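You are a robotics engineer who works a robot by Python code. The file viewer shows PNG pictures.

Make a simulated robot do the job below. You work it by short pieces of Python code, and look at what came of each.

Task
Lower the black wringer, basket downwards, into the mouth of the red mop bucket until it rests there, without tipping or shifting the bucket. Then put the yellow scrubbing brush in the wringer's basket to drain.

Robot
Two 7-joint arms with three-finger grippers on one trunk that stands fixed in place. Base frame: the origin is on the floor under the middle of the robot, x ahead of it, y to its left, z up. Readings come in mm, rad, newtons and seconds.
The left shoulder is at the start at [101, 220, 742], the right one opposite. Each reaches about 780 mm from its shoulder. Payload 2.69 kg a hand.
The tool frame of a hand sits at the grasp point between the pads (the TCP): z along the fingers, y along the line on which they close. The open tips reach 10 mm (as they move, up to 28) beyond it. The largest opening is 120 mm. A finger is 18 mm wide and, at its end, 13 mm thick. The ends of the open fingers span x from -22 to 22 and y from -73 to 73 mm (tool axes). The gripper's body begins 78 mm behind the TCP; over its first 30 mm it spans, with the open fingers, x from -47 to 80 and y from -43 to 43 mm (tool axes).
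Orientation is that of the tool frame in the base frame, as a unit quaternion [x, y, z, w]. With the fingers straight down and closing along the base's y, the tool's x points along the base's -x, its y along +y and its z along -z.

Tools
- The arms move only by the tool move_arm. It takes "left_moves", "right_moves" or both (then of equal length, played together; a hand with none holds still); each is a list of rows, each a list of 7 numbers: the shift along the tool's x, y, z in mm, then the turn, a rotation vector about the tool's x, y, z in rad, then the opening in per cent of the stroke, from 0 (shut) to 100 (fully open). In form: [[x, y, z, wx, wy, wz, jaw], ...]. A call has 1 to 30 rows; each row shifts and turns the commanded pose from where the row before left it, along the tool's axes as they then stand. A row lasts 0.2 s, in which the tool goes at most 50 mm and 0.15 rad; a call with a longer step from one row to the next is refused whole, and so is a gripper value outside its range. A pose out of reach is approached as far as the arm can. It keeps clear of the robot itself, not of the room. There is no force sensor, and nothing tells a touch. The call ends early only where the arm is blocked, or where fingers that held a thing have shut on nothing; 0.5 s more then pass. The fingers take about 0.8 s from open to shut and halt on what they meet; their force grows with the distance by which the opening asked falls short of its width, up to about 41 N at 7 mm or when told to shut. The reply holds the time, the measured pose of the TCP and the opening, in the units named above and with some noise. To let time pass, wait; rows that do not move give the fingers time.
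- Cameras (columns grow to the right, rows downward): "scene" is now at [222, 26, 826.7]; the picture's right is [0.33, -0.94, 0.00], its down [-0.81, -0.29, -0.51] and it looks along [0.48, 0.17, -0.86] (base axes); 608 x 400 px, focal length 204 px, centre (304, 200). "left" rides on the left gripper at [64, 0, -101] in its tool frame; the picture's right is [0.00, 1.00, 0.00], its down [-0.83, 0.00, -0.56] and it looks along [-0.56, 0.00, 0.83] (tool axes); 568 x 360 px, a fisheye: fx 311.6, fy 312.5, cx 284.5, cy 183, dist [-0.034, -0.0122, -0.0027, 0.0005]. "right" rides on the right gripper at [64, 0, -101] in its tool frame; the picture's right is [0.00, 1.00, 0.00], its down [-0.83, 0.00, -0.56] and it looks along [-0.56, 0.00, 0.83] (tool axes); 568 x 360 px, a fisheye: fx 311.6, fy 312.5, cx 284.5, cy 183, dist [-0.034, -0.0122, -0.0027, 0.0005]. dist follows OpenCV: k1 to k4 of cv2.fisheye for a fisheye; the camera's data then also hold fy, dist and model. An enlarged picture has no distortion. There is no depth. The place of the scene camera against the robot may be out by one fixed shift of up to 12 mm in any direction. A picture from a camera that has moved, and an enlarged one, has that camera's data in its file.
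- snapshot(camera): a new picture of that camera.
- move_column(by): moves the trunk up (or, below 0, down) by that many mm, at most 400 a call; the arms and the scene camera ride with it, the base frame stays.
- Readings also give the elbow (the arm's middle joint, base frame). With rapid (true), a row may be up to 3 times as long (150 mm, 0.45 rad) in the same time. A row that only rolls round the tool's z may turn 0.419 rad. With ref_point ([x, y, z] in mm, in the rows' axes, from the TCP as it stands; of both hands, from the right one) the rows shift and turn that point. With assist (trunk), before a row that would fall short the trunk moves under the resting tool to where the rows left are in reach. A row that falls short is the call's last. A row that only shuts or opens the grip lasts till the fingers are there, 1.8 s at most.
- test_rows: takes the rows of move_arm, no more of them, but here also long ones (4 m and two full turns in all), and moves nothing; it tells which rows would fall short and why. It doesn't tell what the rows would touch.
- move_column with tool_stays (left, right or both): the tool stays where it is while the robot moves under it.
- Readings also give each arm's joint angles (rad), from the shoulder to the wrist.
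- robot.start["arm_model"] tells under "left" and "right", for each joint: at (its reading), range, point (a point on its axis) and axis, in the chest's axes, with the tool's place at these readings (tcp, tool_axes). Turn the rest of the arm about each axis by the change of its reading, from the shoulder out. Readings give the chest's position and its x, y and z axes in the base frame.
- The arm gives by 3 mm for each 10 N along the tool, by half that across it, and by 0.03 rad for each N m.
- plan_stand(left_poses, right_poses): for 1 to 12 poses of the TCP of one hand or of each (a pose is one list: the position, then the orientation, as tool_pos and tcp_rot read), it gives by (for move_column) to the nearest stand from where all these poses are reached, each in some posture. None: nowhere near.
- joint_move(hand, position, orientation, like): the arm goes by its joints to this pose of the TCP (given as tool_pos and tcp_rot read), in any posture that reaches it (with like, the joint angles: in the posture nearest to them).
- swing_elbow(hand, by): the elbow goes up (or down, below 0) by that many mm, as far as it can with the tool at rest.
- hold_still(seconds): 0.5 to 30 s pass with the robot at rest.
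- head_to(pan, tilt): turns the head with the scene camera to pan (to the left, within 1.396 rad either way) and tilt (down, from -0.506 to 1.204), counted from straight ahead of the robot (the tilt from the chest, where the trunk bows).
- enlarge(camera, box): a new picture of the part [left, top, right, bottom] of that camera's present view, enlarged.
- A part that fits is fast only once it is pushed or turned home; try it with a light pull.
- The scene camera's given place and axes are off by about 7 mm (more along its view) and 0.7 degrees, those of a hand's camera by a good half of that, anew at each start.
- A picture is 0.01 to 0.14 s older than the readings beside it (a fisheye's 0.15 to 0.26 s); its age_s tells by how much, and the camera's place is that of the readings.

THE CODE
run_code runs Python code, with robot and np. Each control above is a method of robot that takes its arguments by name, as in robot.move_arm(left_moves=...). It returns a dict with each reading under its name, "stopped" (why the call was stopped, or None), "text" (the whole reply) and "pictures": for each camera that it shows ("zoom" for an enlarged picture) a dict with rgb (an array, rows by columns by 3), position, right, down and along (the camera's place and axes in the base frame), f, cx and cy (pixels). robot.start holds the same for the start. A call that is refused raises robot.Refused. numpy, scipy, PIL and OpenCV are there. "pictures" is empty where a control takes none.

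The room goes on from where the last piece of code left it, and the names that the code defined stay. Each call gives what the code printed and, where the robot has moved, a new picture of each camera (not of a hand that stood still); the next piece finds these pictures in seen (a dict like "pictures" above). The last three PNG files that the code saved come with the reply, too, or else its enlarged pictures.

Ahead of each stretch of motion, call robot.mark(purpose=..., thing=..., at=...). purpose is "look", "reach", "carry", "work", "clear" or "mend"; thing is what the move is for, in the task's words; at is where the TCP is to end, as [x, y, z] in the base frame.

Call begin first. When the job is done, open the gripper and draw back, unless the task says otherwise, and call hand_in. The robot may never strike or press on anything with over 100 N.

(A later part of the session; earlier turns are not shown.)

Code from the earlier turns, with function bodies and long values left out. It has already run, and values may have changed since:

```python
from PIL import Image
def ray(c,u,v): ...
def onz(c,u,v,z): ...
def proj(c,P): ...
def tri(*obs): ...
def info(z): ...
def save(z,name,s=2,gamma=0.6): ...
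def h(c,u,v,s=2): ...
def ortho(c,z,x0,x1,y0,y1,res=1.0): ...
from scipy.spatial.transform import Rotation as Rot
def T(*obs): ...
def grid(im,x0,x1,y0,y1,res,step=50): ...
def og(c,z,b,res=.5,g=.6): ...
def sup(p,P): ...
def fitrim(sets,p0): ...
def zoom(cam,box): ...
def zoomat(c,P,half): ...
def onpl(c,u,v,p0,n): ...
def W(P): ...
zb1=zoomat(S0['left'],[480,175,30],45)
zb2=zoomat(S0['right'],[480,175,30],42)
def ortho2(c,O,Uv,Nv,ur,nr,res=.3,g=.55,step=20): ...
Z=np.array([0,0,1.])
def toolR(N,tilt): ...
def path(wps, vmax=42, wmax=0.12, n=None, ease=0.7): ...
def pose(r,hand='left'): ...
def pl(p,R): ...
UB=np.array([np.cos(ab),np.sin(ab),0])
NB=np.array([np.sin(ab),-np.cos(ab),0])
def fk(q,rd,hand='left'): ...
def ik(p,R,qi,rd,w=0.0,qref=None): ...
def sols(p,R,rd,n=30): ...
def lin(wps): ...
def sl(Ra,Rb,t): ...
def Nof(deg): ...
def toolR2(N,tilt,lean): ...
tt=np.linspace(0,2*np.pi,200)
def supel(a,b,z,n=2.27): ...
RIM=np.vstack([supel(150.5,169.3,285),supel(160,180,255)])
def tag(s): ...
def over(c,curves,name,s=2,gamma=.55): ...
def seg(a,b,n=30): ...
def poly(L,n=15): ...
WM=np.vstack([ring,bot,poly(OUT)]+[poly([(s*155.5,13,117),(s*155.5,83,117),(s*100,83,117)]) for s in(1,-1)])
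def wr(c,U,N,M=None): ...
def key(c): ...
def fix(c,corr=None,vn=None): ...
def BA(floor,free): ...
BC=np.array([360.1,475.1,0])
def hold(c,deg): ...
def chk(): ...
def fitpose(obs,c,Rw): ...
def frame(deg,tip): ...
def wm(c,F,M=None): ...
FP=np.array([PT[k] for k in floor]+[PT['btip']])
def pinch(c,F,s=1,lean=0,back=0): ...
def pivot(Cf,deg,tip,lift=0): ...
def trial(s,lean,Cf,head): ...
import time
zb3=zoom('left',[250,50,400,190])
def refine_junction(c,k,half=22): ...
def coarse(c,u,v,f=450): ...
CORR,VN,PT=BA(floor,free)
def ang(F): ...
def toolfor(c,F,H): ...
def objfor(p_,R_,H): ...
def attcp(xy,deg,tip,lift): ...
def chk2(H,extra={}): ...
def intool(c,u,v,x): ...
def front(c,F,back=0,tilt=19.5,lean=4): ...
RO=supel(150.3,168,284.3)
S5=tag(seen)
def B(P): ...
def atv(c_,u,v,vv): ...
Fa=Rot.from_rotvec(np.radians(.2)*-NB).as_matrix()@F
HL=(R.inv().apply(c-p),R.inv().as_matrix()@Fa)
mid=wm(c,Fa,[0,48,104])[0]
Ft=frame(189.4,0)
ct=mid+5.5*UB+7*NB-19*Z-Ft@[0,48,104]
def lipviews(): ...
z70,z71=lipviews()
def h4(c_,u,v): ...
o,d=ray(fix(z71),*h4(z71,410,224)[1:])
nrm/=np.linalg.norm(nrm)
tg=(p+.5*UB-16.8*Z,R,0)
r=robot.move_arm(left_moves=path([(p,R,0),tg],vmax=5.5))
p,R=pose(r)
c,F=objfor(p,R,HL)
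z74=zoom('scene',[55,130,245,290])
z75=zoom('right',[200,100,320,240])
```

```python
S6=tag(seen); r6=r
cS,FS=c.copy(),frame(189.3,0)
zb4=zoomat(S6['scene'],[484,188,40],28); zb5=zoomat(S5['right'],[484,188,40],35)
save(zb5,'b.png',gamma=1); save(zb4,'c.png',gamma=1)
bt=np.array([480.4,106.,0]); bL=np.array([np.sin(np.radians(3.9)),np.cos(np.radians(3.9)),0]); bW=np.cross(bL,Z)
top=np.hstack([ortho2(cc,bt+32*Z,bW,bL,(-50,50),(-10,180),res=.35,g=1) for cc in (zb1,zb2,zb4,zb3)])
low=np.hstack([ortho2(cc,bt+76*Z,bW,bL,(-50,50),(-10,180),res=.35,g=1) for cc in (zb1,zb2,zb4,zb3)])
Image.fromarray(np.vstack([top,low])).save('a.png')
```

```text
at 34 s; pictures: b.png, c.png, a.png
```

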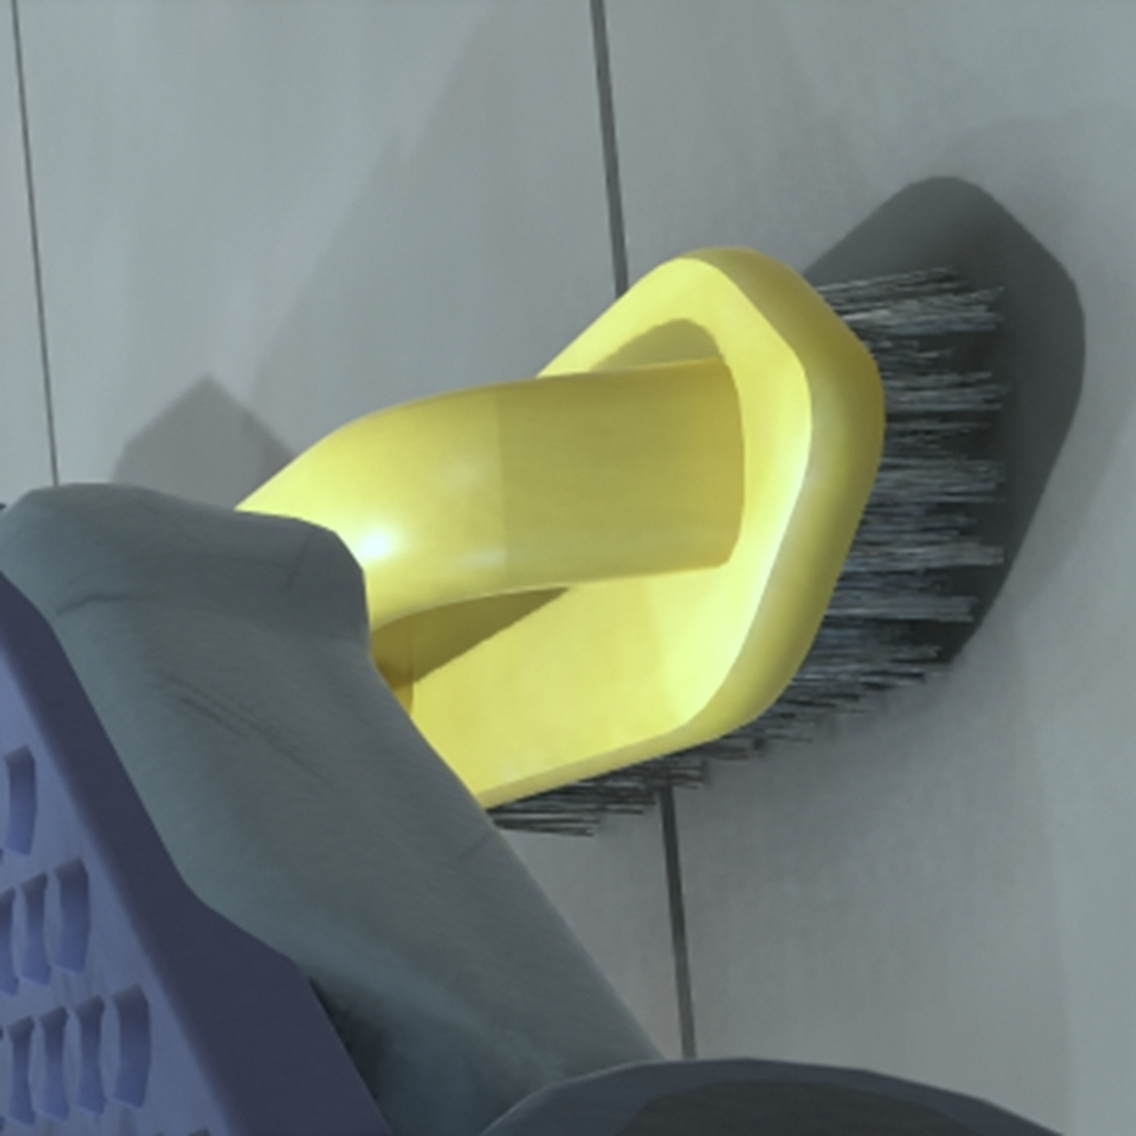

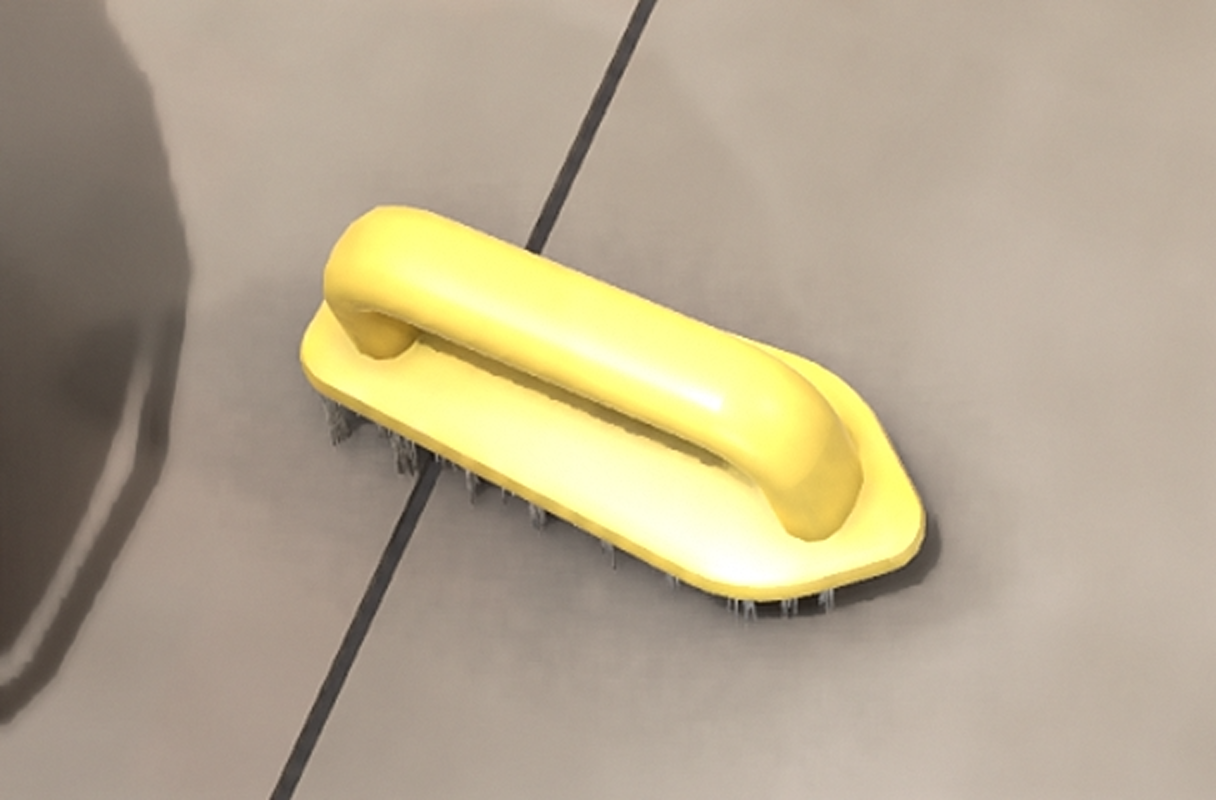

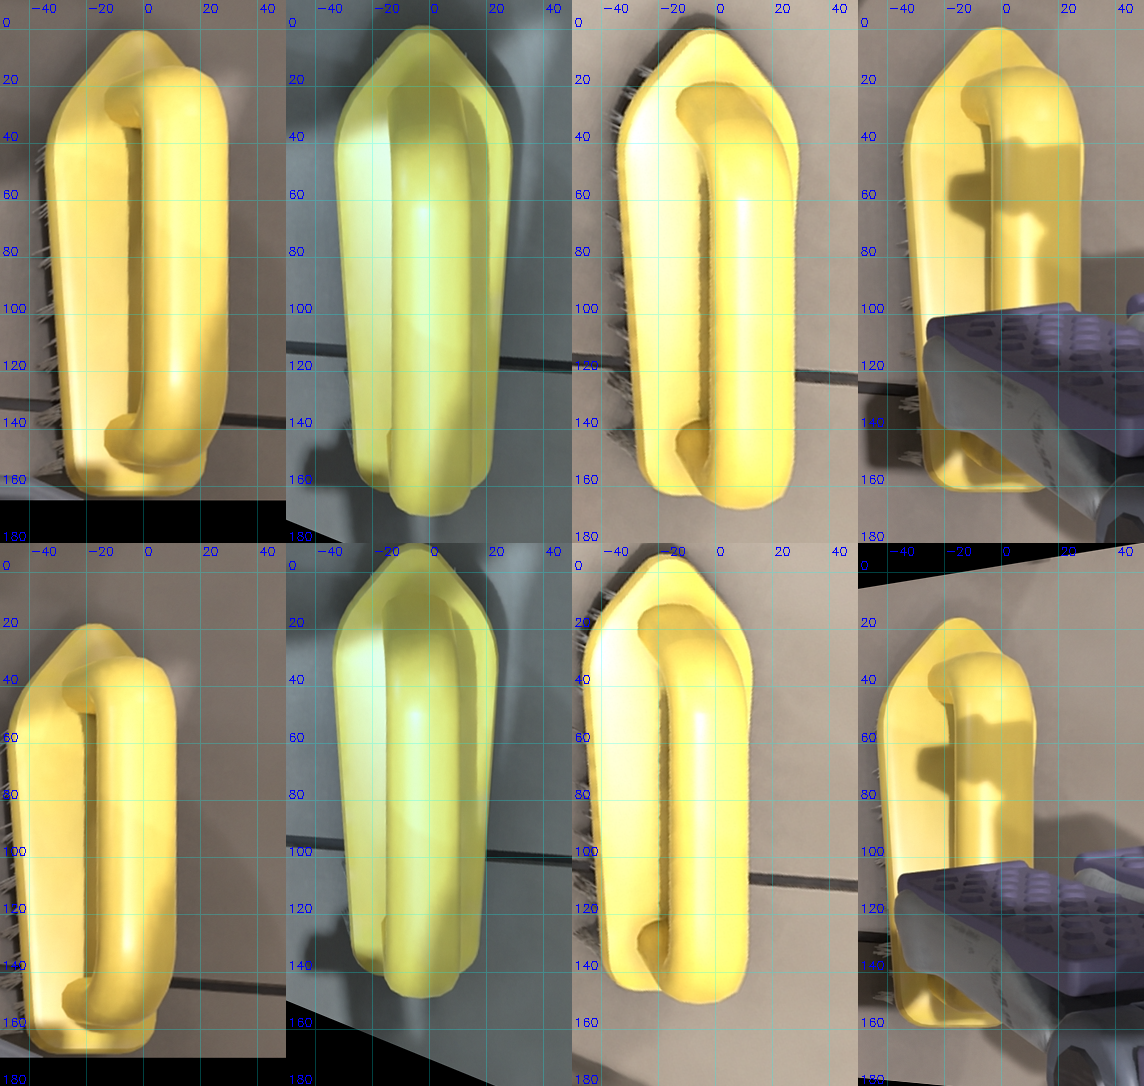

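```python
from scipy.optimize import minimize
bt=bt-2.3*bW
ls=np.array([0,3,8,15,25,33,42,70,100,130,155,163]); ws_=np.array([2,8,13,19,27,30,31,29.5,27.5,25.5,24,17])
l_=np.linspace(0,163,42); w_=np.interp(l_,ls,ws_)
body=np.array([[l,s*w,z] for l,w in zip(l_,w_) for s in(1,-1) for z in(25,35)])
bris=np.array([[l,s*(w-4),0] for l,w in zip(l_,w_) if 9<l<158 for s in(1,-1)])
cl=np.array([[27,36],[29,55],[35,68],[44,74],[55,76],[80,76],[105,76],[128,76],[138,73],[143,65],[144,52],[144,36]],float)
tn=np.gradient(cl,axis=0); tn/=np.linalg.norm(tn,axis=1)[:,None]
hand_=np.array([[c_[0]-t_[1]*9*np.sin(a_),13*np.cos(a_),c_[1]+t_[0]*9*np.sin(a_)] for c_,t_ in zip(cl,tn) for a_ in np.linspace(0,2*np.pi,12,endpoint=False)])
BM=np.vstack([body,bris,hand_]); COM=np.array([85,0,40.])
FB0=np.c_[bL,bW,Z]
over(zb5,[(wm(bt,FB0,BM),(255,0,0))],'a.png',gamma=1); over(zb4,[(wm(bt,FB0,BM),(255,0,0))],'b.png',gamma=1)
def bframe(head,th):
    L=np.array([np.cos(np.radians(head)),np.sin(np.radians(head)),0]); t=np.radians(th)
    return np.c_[np.cos(t)*L+np.sin(t)*Z,np.cross(L,Z),-np.sin(t)*L+np.cos(t)*Z]
def drop(th,x,m=1.0,Mb=None):
    P=(BM if Mb is None else Mb)@bframe(0,th).T+[x,0,0]; rr_=np.hypot(P[:,0],P[:,1])
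    hmin=np.clip(3+(rr_+m-36.5)/.35,4,126); return (hmin-P[:,2]).max()
BM2=np.vstack([BM,body*[1,1,0]])
for Mb in (BM,BM2):
  for th in range(20,100,5):
    xs=np.arange(-70,50,.5); hs=np.array([drop(th,x,Mb=Mb) for x in xs]); i=hs.argmin(); ok=xs[hs<hs[i]+.5]
    print(th,'tip x',ok.min(),ok.max(),'z0',hs[i].round(1),'COM',(bframe(0,th)@COM+[xs[i],0,hs[i]]).round(1),'low',(hs[i]+(BM@bframe(0,th).T)[:,2].min()).round(1))
```

```text
20 tip x -60.5 -59.5 z0 75.7 COM [  6.2   0.  142.3] low 79.8
25 tip x -53.5 -51.0 z0 65.5 COM [  6.6   0.  137.7] low 70.6
30 tip x -46.5 -45.5 z0 54.4 COM [  7.1   0.  131.6] low 60.4
35 tip x -39.5 -39.0 z0 43.9 COM [  7.2   0.  125.4] low 50.7
40 tip x -33.0 -32.0 z0 34.0 COM [  6.4   0.  119.3] low 41.7
45 tip x -26.5 -26.0 z0 23.2 COM [  5.8   0.  111.6] low 31.7
50 tip x -19.5 -19.5 z0 11.5 COM [  4.5   0.  102.3] low 20.7
55 tip x -12.5 -12.0 z0 -1.0 COM [ 4.   0.  91.6] low 8.8
60 tip x -4.0 0.0 z0 -6.3 COM [ 4.4  0.  87.3] low 4.0
65 tip x 3.0 14.0 z0 -6.6 COM [ 2.7  0.  87.4] low 4.0
70 tip x 9.0 23.5 z0 -4.6 COM [ 0.5  0.  89. ] low 4.0
75 tip x 14.5 28.0 z0 -2.5 COM [-2.1  0.  90. ] low 4.0
80 tip x 21.0 32.0 z0 -0.3 COM [-3.6  0.  90.3] low 4.0
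85 tip x 27.0 35.0 z0 1.8 COM [-5.4  0.  90. ] low 4.0
90 tip x 32.5 38.0 z0 4.0 COM [-7.5  0.  89. ] low 4.0
95 tip x 37.0 40.0 z0 7.1 COM [-9.8  0.  88.2] low 4.0
20 tip x -60.5 -60.5 z0 75.8 COM [  5.7   0.  142.5] low 79.9
25 tip x -53.5 -52.5 z0 65.5 COM [  6.6   0.  137.7] low 70.6
30 tip x -46.5 -46.5 z0 55.1 COM [  7.1   0.  132.3] low 61.1
35 tip x -40.0 -40.0 z0 44.8 COM [  6.7   0.  126.4] low 51.7
40 tip x -33.0 -33.0 z0 34.2 COM [  6.4   0.  119.4] low 41.8
45 tip x -27.0 -25.0 z0 24.8 COM [  4.8   0.  113.2] low 33.2
50 tip x -20.0 -18.5 z0 13.1 COM [  4.    0.  103.9] low 22.2
55 tip x -14.0 -10.5 z0 4.0 COM [ 2.   0.  96.6] low 13.8
60 tip x -7.5 4.5 z0 4.0 COM [ 0.9  0.  97.6] low 14.3
65 tip x -0.5 17.5 z0 4.0 COM [-0.8  0.  97.9] low 14.6
70 tip x 6.0 24.5 z0 4.0 COM [-2.5  0.  97.6] low 12.6
75 tip x 12.0 28.0 z0 4.0 COM [-4.6  0.  96.5] low 10.5
80 tip x 19.5 31.0 z0 4.0 COM [-5.1  0.  94.7] low 8.3
85 tip x 26.0 33.5 z0 4.0 COM [-6.4  0.  92.2] low 6.2
90 tip x 32.5 35.5 z0 4.0 COM [-7.5  0.  89. ] low 4.0
95 tip x 37.0 37.0 z0 7.4 COM [-10.3   0.   88.6] low 4.4
at 34 s; pictures: a.png, b.png
```

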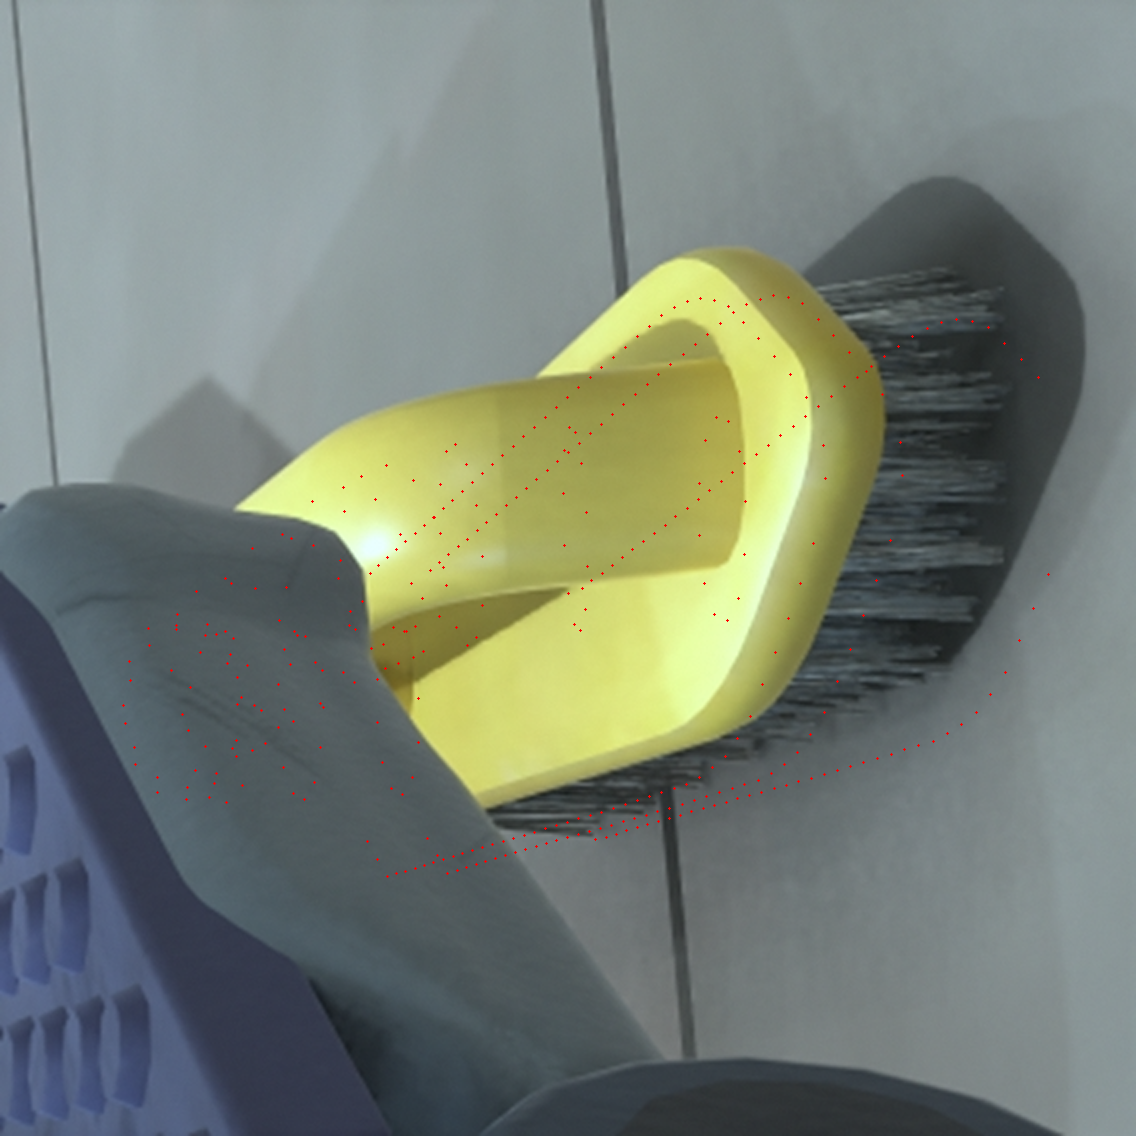

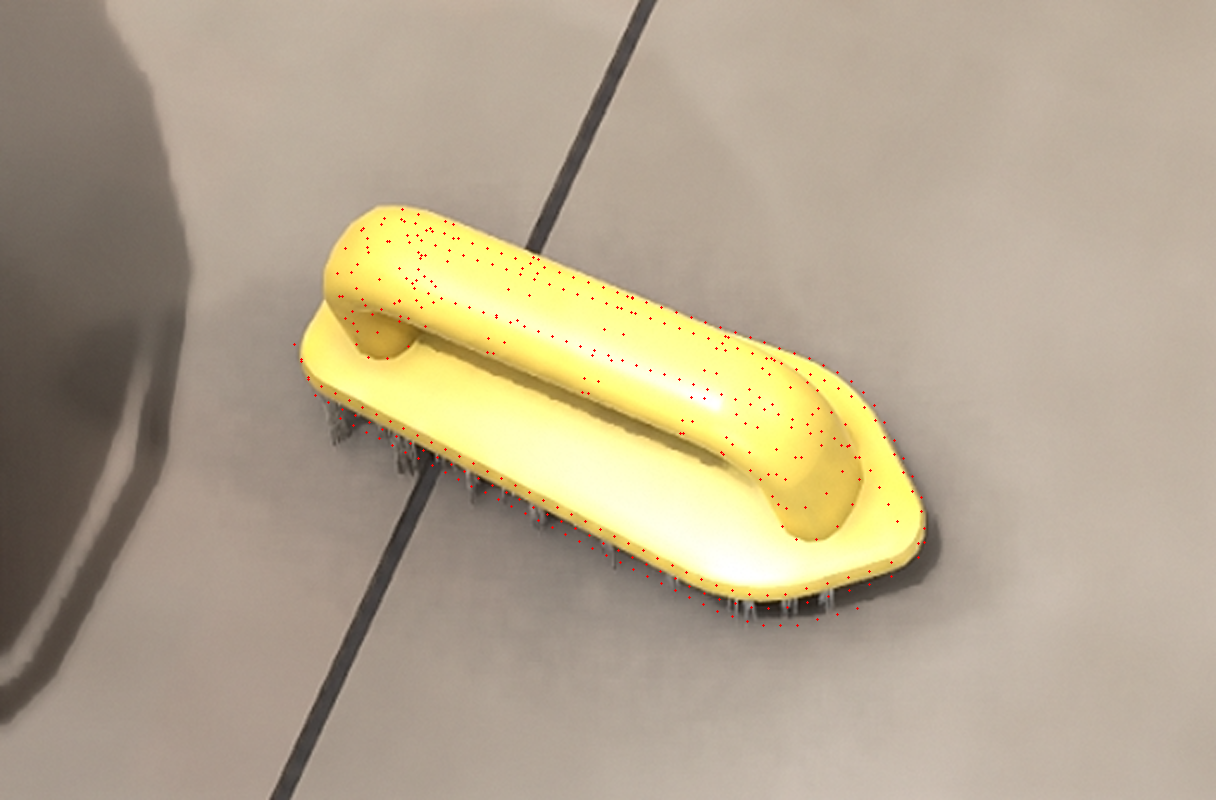

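```python
def handpts(gap=50):
    g=gap/2
    P=[[x,s*y,z] for x in(-22,22) for s in(1,-1) for y,z in[(g,28),(g+13,28),(g,0),(g+24,-20),(g+20,-50)]]
    P+=[[x,y,z] for x in(-30,0,30) for y in(-43,0,43) for z in(-78,-110,-145)]+[[-50,y,z] for y in(-20,20) for z in(-90,-140)]
    P+=[[x,y,z] for x,z in[(55,-110),(78,-90),(95,-112),(72,-135)] for y in(-16,16)]
    P+=[[46*np.cos(a_),46*np.sin(a_),z] for a_ in tt[::20] for z in(-160,-190,-220,-250)]
    return np.array(P,float)
OBS=np.vstack([RIM,wm(cS,FS,WM[::2]+[0,0,5])]+[supel(116+z*.088,131+z*.092,z) for z in range(0,280,30)])
al=np.radians(14); zb_=-np.cos(al)*Z-np.sin(al)*bL; xb_=np.cos(al)*bL-np.sin(al)*Z
RB=Rot.from_matrix(np.c_[xb_,np.cross(zb_,xb_),zb_]); PB=bt+110*bL+76*Z+RB.apply([0,2.5,-9])
HB=(RB.inv().apply(bt-PB),RB.inv().as_matrix()@FB0)
def chk3(H=None,gap=50):
    for p_,R_ in zip(path.pp,path.rr):
        d=np.linalg.norm((p_+R_.apply(handpts(gap)))[:,None]-OBS,axis=2).min()
        e=None if H is None else round(np.linalg.norm(wm(*objfor(p_,R_,H),BM[::2])[:,None]-OBS,axis=2).min())
        print(p_.round(),round(d),e)
p,R=pose(r); zt=R.apply([0,0,1])
preB=(PB+[0,-3,48],RB,46)
w=[(p,R,28),(p-52*zt,R,28),(np.array([380,480,372.]),sl(R,RB,.2),32),(np.array([440,290,365.]),sl(R,RB,.62),40),(np.array([482,195,245.]),sl(R,RB,.93),46),preB]
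rowsA=[[0,0,0,0,0,0,28]]+path(w,vmax=40,wmax=.128); print(len(rowsA),PB); chk3()
def inb(th,x,z0,head=95):
    Fb=bframe(head,th); L=np.array([np.cos(np.radians(head)),np.sin(np.radians(head)),0]); return toolfor(cS+x*L+z0*Z,Fb,HB)
fin=inb(64,6,-6)
ch=[preB,(PB,RB,0),(PB+[-2,-20,70],RB,0),(np.array([470,190,300.]),sl(RB,fin[1],.35),0),(np.array([435,280,440.]),sl(RB,fin[1],.75),0),inb(64,-20,142),inb(64,6,80),fin]
print([x[0].round() for x in ch])
print(robot.test_rows(left_moves=rowsA+lin(ch))['text'])
```

```text
22 [488.22930832 217.90392266  84.73266154]
[359. 528. 287.] 16 None
[359. 537. 304.] 11 None
[359. 546. 330.] 12 None
[361. 540. 349.] 20 None
[368. 518. 363.] 22 None
[377. 490. 371.] 28 None
[385. 465. 372.] 37 None
[393. 437. 372.] 39 None
[402. 407. 371.] 33 None
[411. 376. 370.] 34 None
[421. 346. 369.] 28 None
[430. 317. 367.] 25 None
[439. 292. 365.] 38 None
[449. 267. 357.] 53 None
[459. 241. 336.] 72 None
[469. 218. 308.] 81 None
[477. 201. 276.] 67 None
[482. 195. 245.] 49 None
[485. 196. 214.] 28 None
[487. 201. 179.] 16 None
[488. 208. 150.] 21 None
[488. 215. 133.] 18 None
[array([488., 215., 133.]), array([488., 218.,  85.]), array([486., 198., 155.]), array([470., 190., 300.]), array([435., 280., 440.]), array([378., 400., 456.]), array([376., 426., 394.]), array([376., 426., 308.])]
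every row is in reach
at 34 s; pictures: scene
```

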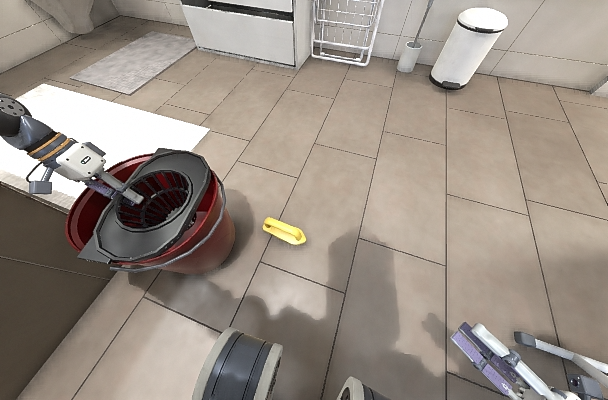

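```python
al=np.radians(12); zb_=-np.cos(al)*Z-np.sin(al)*bL; xb_=np.cos(al)*bL-np.sin(al)*Z
RB=Rot.from_matrix(np.c_[xb_,np.cross(zb_,xb_),zb_]); PB=bt+110*bL+76*Z+RB.apply([0,2.5,-9])
HB=(RB.inv().apply(bt-PB),RB.inv().as_matrix()@FB0)
preB=(PB-20*bL+50*Z,RB,46)
fr=path([preB,(PB,RB,42)],vmax=18); chk3(); print()
w=[(p,R,28),(p-55*zt,R,28),(np.array([380,480,380.]),sl(R,RB,.2),32),(np.array([440,285,372.]),sl(R,RB,.62),40),(np.array([484,182,245.]),sl(R,RB,.93),46),preB]
rowsA=path(w,vmax=40,wmax=.128); chk3()
dmin=min(np.linalg.norm((p_+R_.apply(handpts()))[:,None]-OBS,axis=2).min() for p_,R_ in list(zip(path.pp,path.rr))[5:])
t=robot.test_rows(left_moves=rowsA+fr)['text']; print(t,dmin)
if 'every row' in t and dmin>25:
    robot.mark(purpose='clear',thing='black wringer',at=[float(x) for x in (p-55*zt).round()])
    r=robot.move_arm(left_moves=[[0,0,0,0,0,0,28]]); print(r['left_finger_gap'],r['left_tool_pos'])
    robot.mark(purpose='reach',thing='yellow scrubbing brush',at=[float(x) for x in PB.round()])
    r=robot.move_arm(left_moves=rowsA); print(r['text']); time.sleep(.6); print(preB[0],RB.as_quat())
    z76=zoom('scene',[55,130,245,290]); over(z76,[(wm(cS,FS),(0,255,0)),(RO,(0,255,255))],'b.png')
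    z77=zoom('left',[130,20,430,300]); over(z77,[(wm(bt,FB0,BM),(255,0,0))],'a.png',gamma=1)
    z78=zoom('right',[200,100,320,240]); over(z78,[(RO,(0,255,255))],'c.png')
```

```text
[487. 198. 135.] 32 None
[487. 204. 118.] 33 None
[488. 211. 101.] 39 None
[488. 218.  85.] 29 None

[359. 528. 287.] 16 None
[359. 537. 304.] 11 None
[359. 546. 331.] 11 None
[361. 542. 352.] 23 None
[368. 521. 368.] 27 None
[376. 493. 379.] 36 None
[384. 467. 380.] 44 None
[392. 439. 380.] 46 None
[401. 409. 379.] 41 None
[410. 377. 378.] 42 None
[420. 346. 376.] 35 None
[429. 316. 375.] 33 None
[439. 289. 372.] 44 None
[448. 263. 364.] 60 None
[460. 235. 343.] 79 None
[471. 209. 313.] 93 None
[479. 190. 280.] 79 None
[484. 182. 247.] 63 None
[485. 182. 216.] 43 None
[486. 185. 181.] 31 None
[487. 192. 152.] 26 None
[487. 198. 135.] 32 None
every row is in reach 26.393958439657116
33.5 [358.8, 526.7, 285.5]
time_s: 39.7
left_tool_pos: [488.0, 196.5, 133.9]
left_tcp_rot: [0.724, 0.681, -0.08, 0.076]
left_finger_gap: 53.6
left_joint angles: [2.016, 0.661, 1.086, 1.393, -1.583, -0.674, -0.899]
left_elbow: [352.8, 379.6, 535.4]
right_tool_pos: [323.8, -267.8, 275.4]
right_tcp_rot: [0.715, -0.229, 0.195, -0.631]
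right_finger_gap: 43.0
right_joint angles: [2.08, 0.859, -0.054, 1.693, -1.822, 1.653, -1.955]
right_elbow: [300.6, -441.9, 554.7]
left joints allow a turn about the tool's z of: [2.094, -3.84]
trunk travel left (down, up): [-16.0, 422.0]
chest position: [115.2, -0.7, 656.6]
chest axes: [[0.6734, 0.0, -0.7393], [0.0, 1.0, 0.0], [0.7393, 0.0, 0.6734]]
head pan, tilt: [0.342, 1.037]
[486.84818358 197.64485406 134.80332841] [ 0.7267551   0.67889677 -0.07638504  0.07135493]
at 40 s; pictures: scene, left, b.png, a.png, c.png
```

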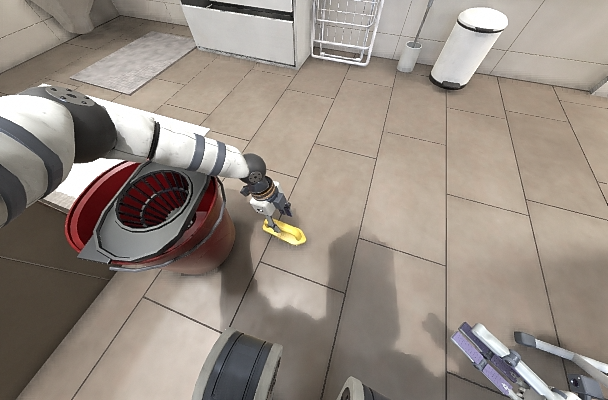

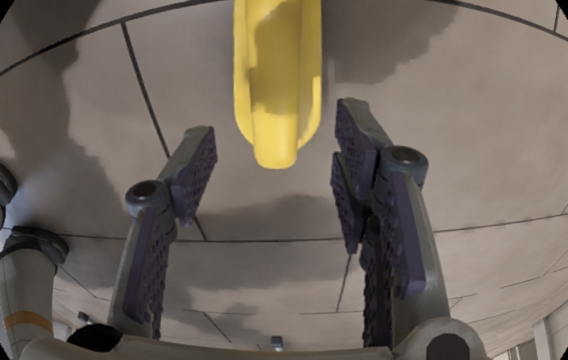

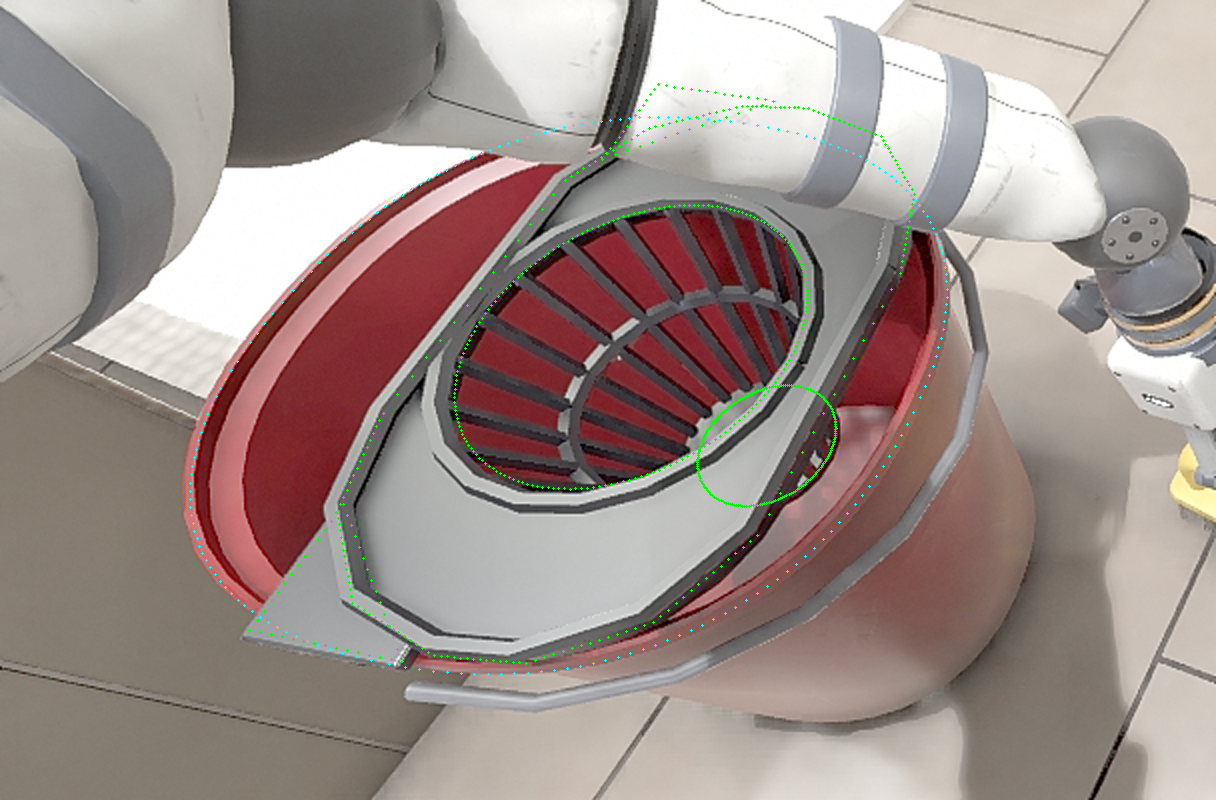

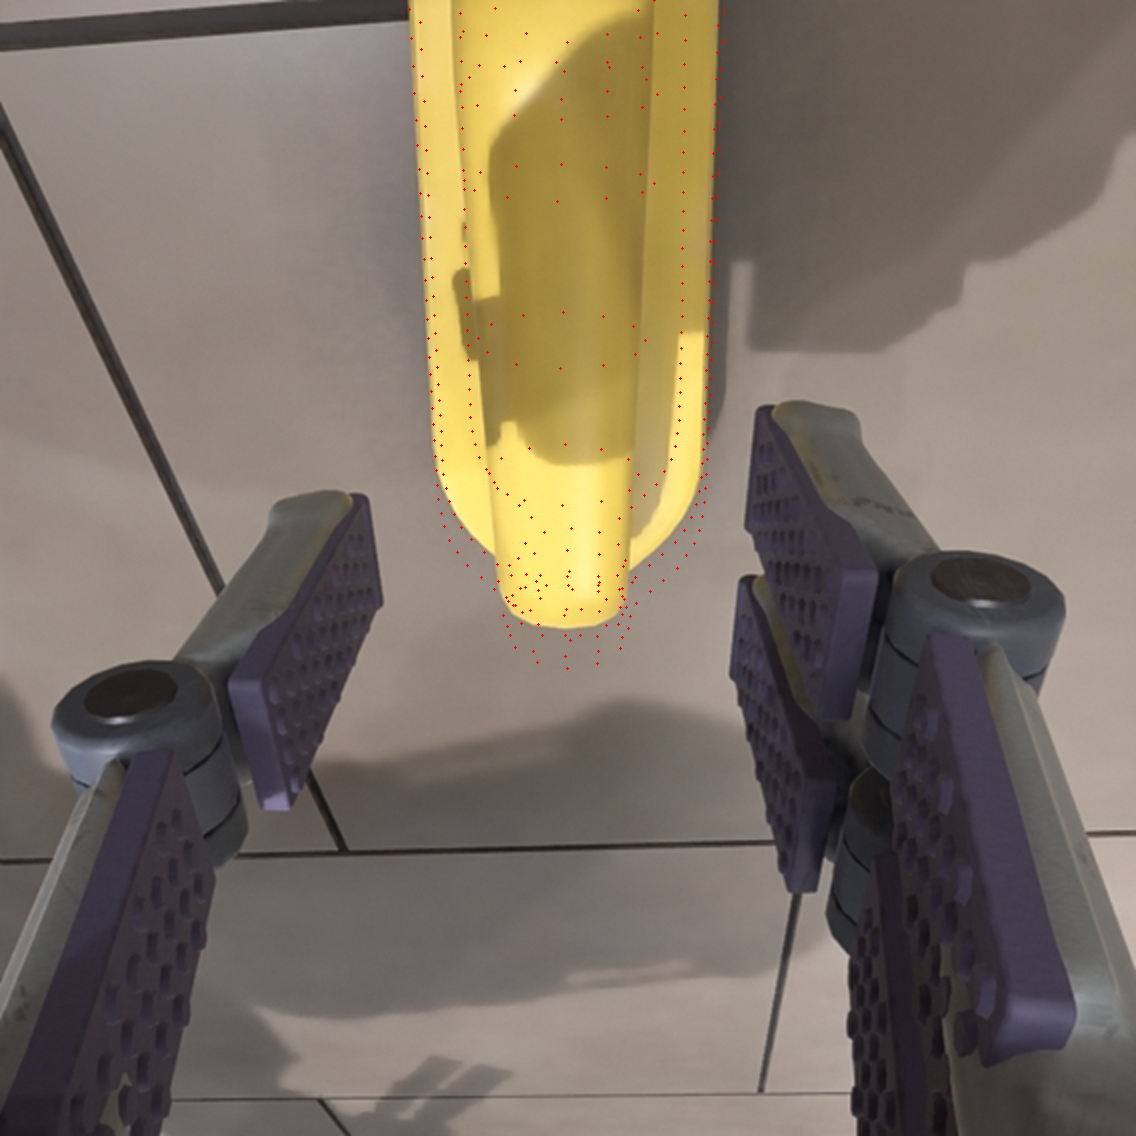

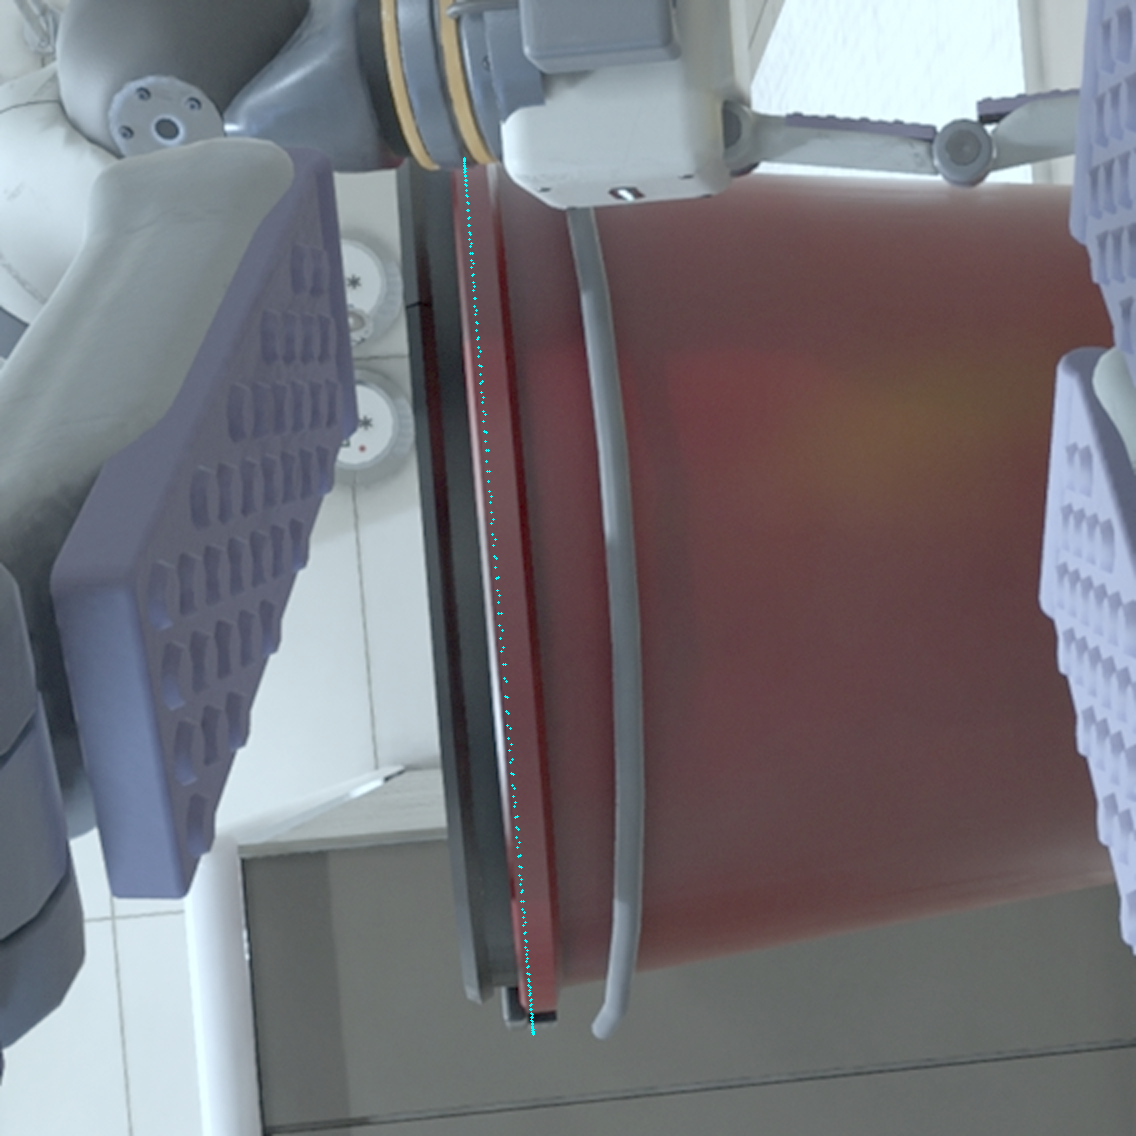

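```python
S7=tag(seen); p,R=pose(r)
print('J',proj(fix(z77),PT['J'])*2,onz(fix(z77),172,425,0),PT['J'])
tipsL=p+R.apply([[9,-27,28],[-9,-27,28],[22,27,28],[-22,27,28],[9,-40,28],[-9,-40,28]])
z79=zoomat(S7['scene'],p-35*Z,32); over(z79,[(wm(bt,FB0,BM),(255,0,0)),(tipsL,(0,0,255))],'b.png',gamma=1)
z80=zoomat(S5['right'],p-35*Z,40); over(z80,[(wm(bt,FB0,BM),(255,0,0)),(tipsL,(0,0,255))],'c.png',gamma=1)
z81=zoom('left',[110,0,450,2]); over(z81,[(wm(bt,FB0,BM),(255,0,0)),(FP,(0,0,255))],'a.png',gamma=1);
```

```text
J [[345.56782803 869.00646552]] [370.20162855 -49.50140113   0.        ] [367.08552164 -64.31823169   0.        ]
at 40 s; pictures: b.png, c.png, a.png
```

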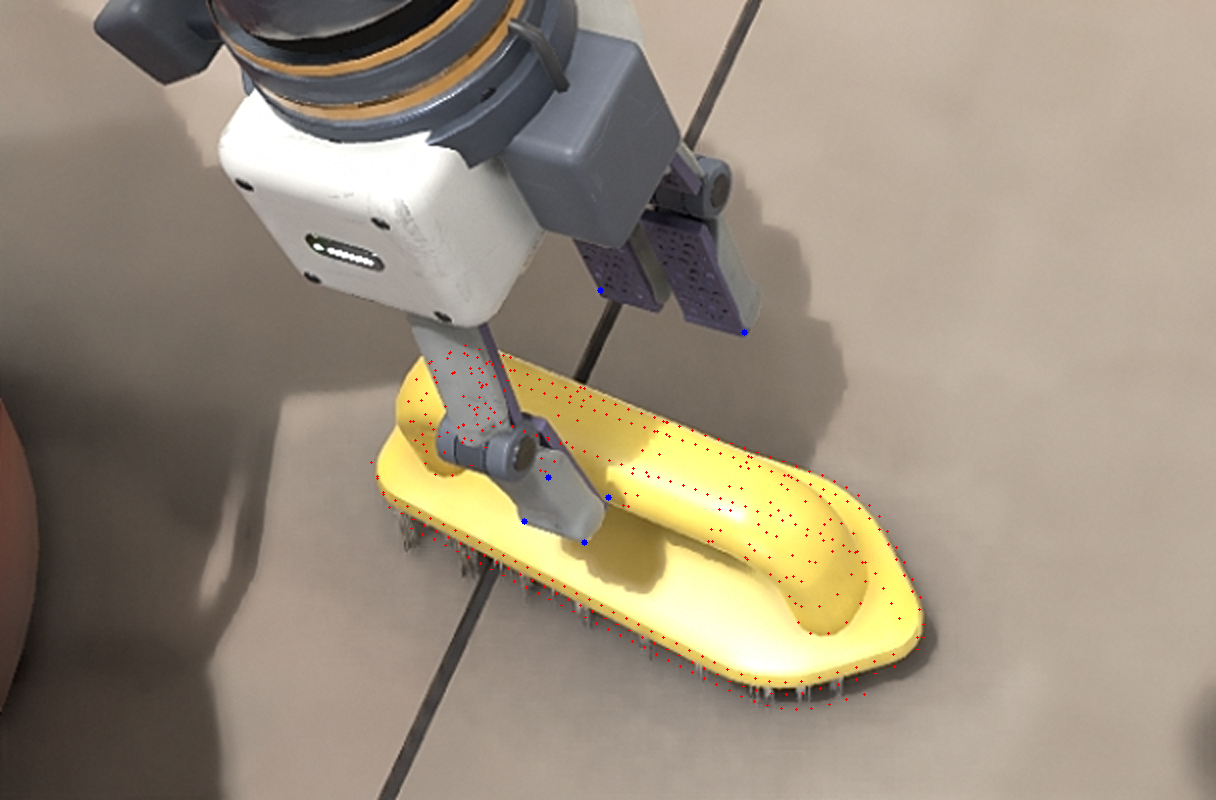

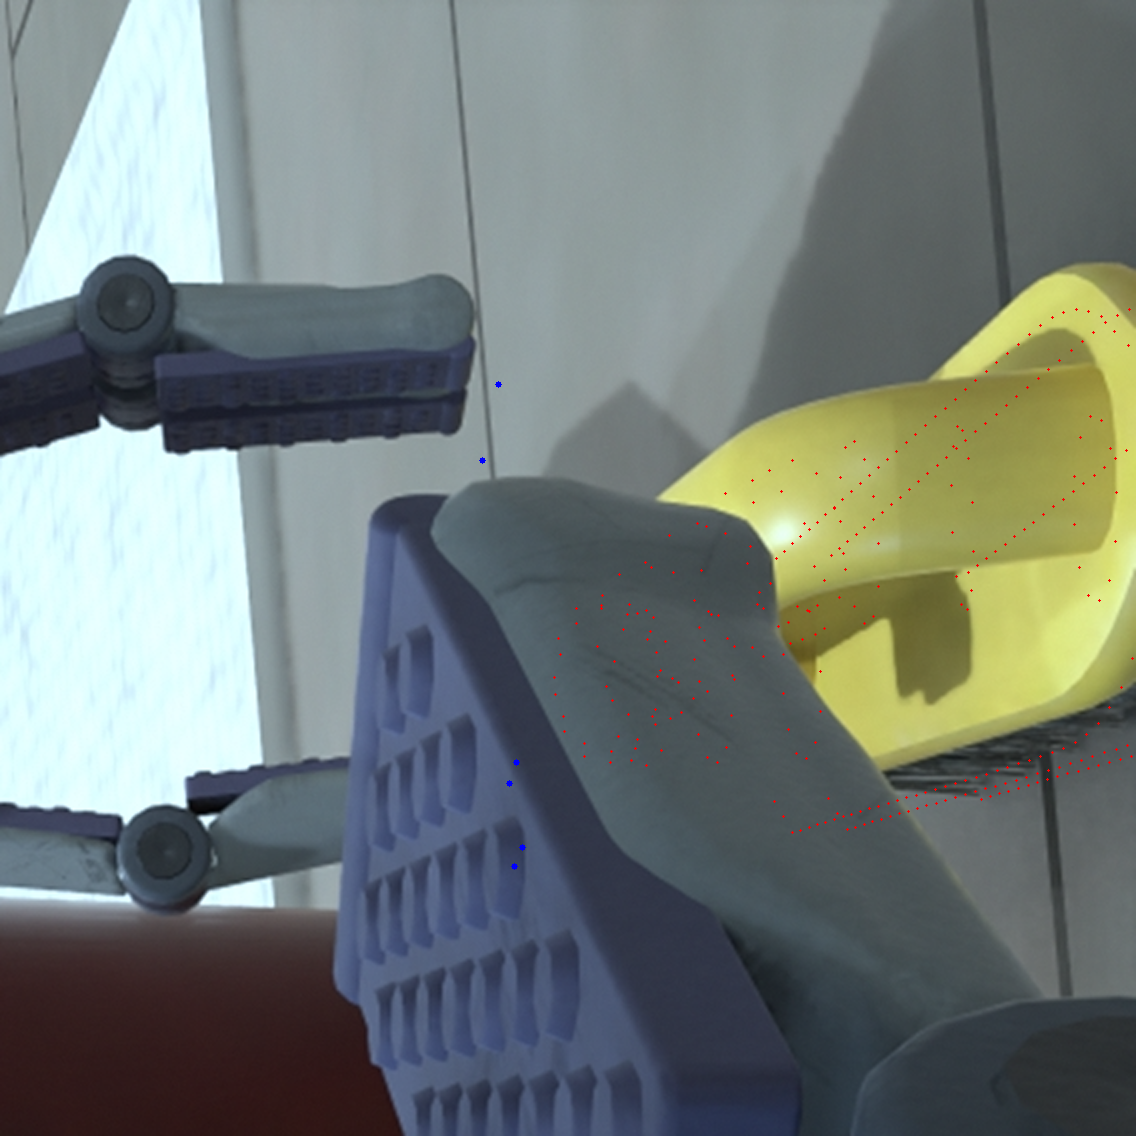

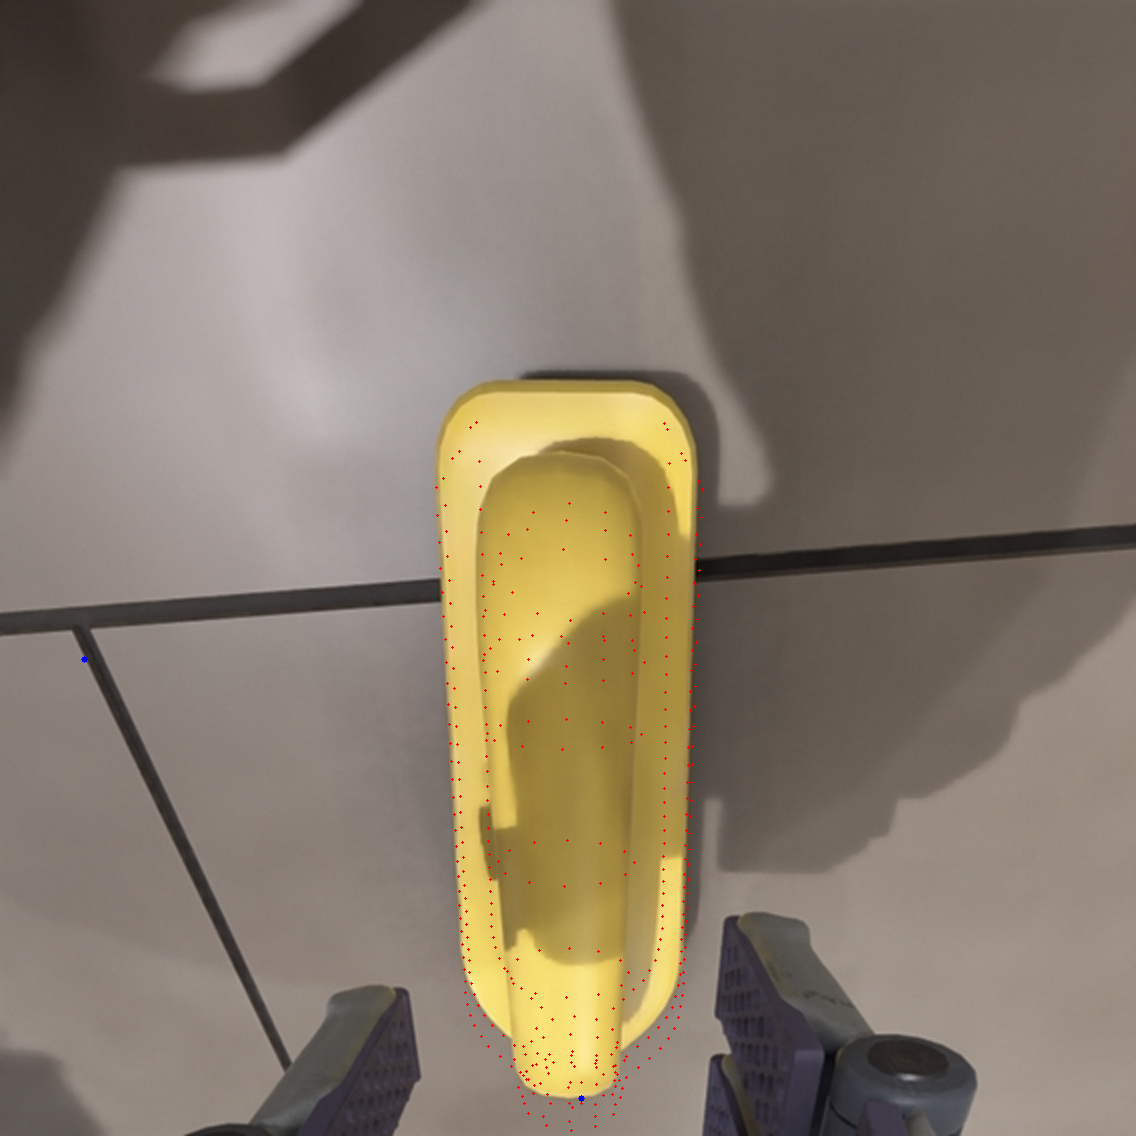

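```python
PB2=PB+RB.apply([0,-.8,0])
rows=path([(p,R,46),(PB2,RB,40)],vmax=18)
r=robot.move_arm(left_moves=rows+[[0,0,0,0,0,0,0]]); print(r['text']); time.sleep(.6); print(PB2)
p,R=pose(r)
z82=zoom('left',[130,20,430,300]); over(z82,[(wm(bt,FB0,BM),(255,0,0)),(FP,(0,0,255))],'a.png',gamma=1)
tipsL=p+R.apply([[9,-26,28],[-9,-26,28]])
z83=zoomat(S7['scene'],p-15*Z,32); over(z83,[(wm(bt,FB0,BM),(255,0,0)),(tipsL,(0,0,255))],'b.png',gamma=1);
```

```text
time_s: 41.4
left_tool_pos: [488.4, 219.8, 85.2]
left_tcp_rot: [0.727, 0.679, -0.075, 0.069]
left_finger_gap: 25.4
left_joint angles: [1.89, 0.597, 1.105, 1.162, -1.473, -0.616, -1.107]
left_elbow: [344.2, 360.7, 506.1]
right_tool_pos: [323.7, -267.7, 275.4]
right_tcp_rot: [0.715, -0.229, 0.195, -0.631]
right_finger_gap: 43.0
right_joint angles: [2.08, 0.859, -0.054, 1.693, -1.822, 1.653, -1.955]
right_elbow: [300.6, -441.9, 554.7]
left joints allow a turn about the tool's z of: [1.92, -4.189]
trunk travel left (down, up): [-16.0, 422.0]
chest position: [115.2, -0.7, 656.6]
chest axes: [[0.6733, 0.0, -0.7393], [0.0, 1.0, 0.0], [0.7393, 0.0, 0.6733]]
head pan, tilt: [0.342, 1.037]
[487.41034197 217.65295187  84.80332841]
at 41 s; pictures: scene, left, a.png, b.png
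```

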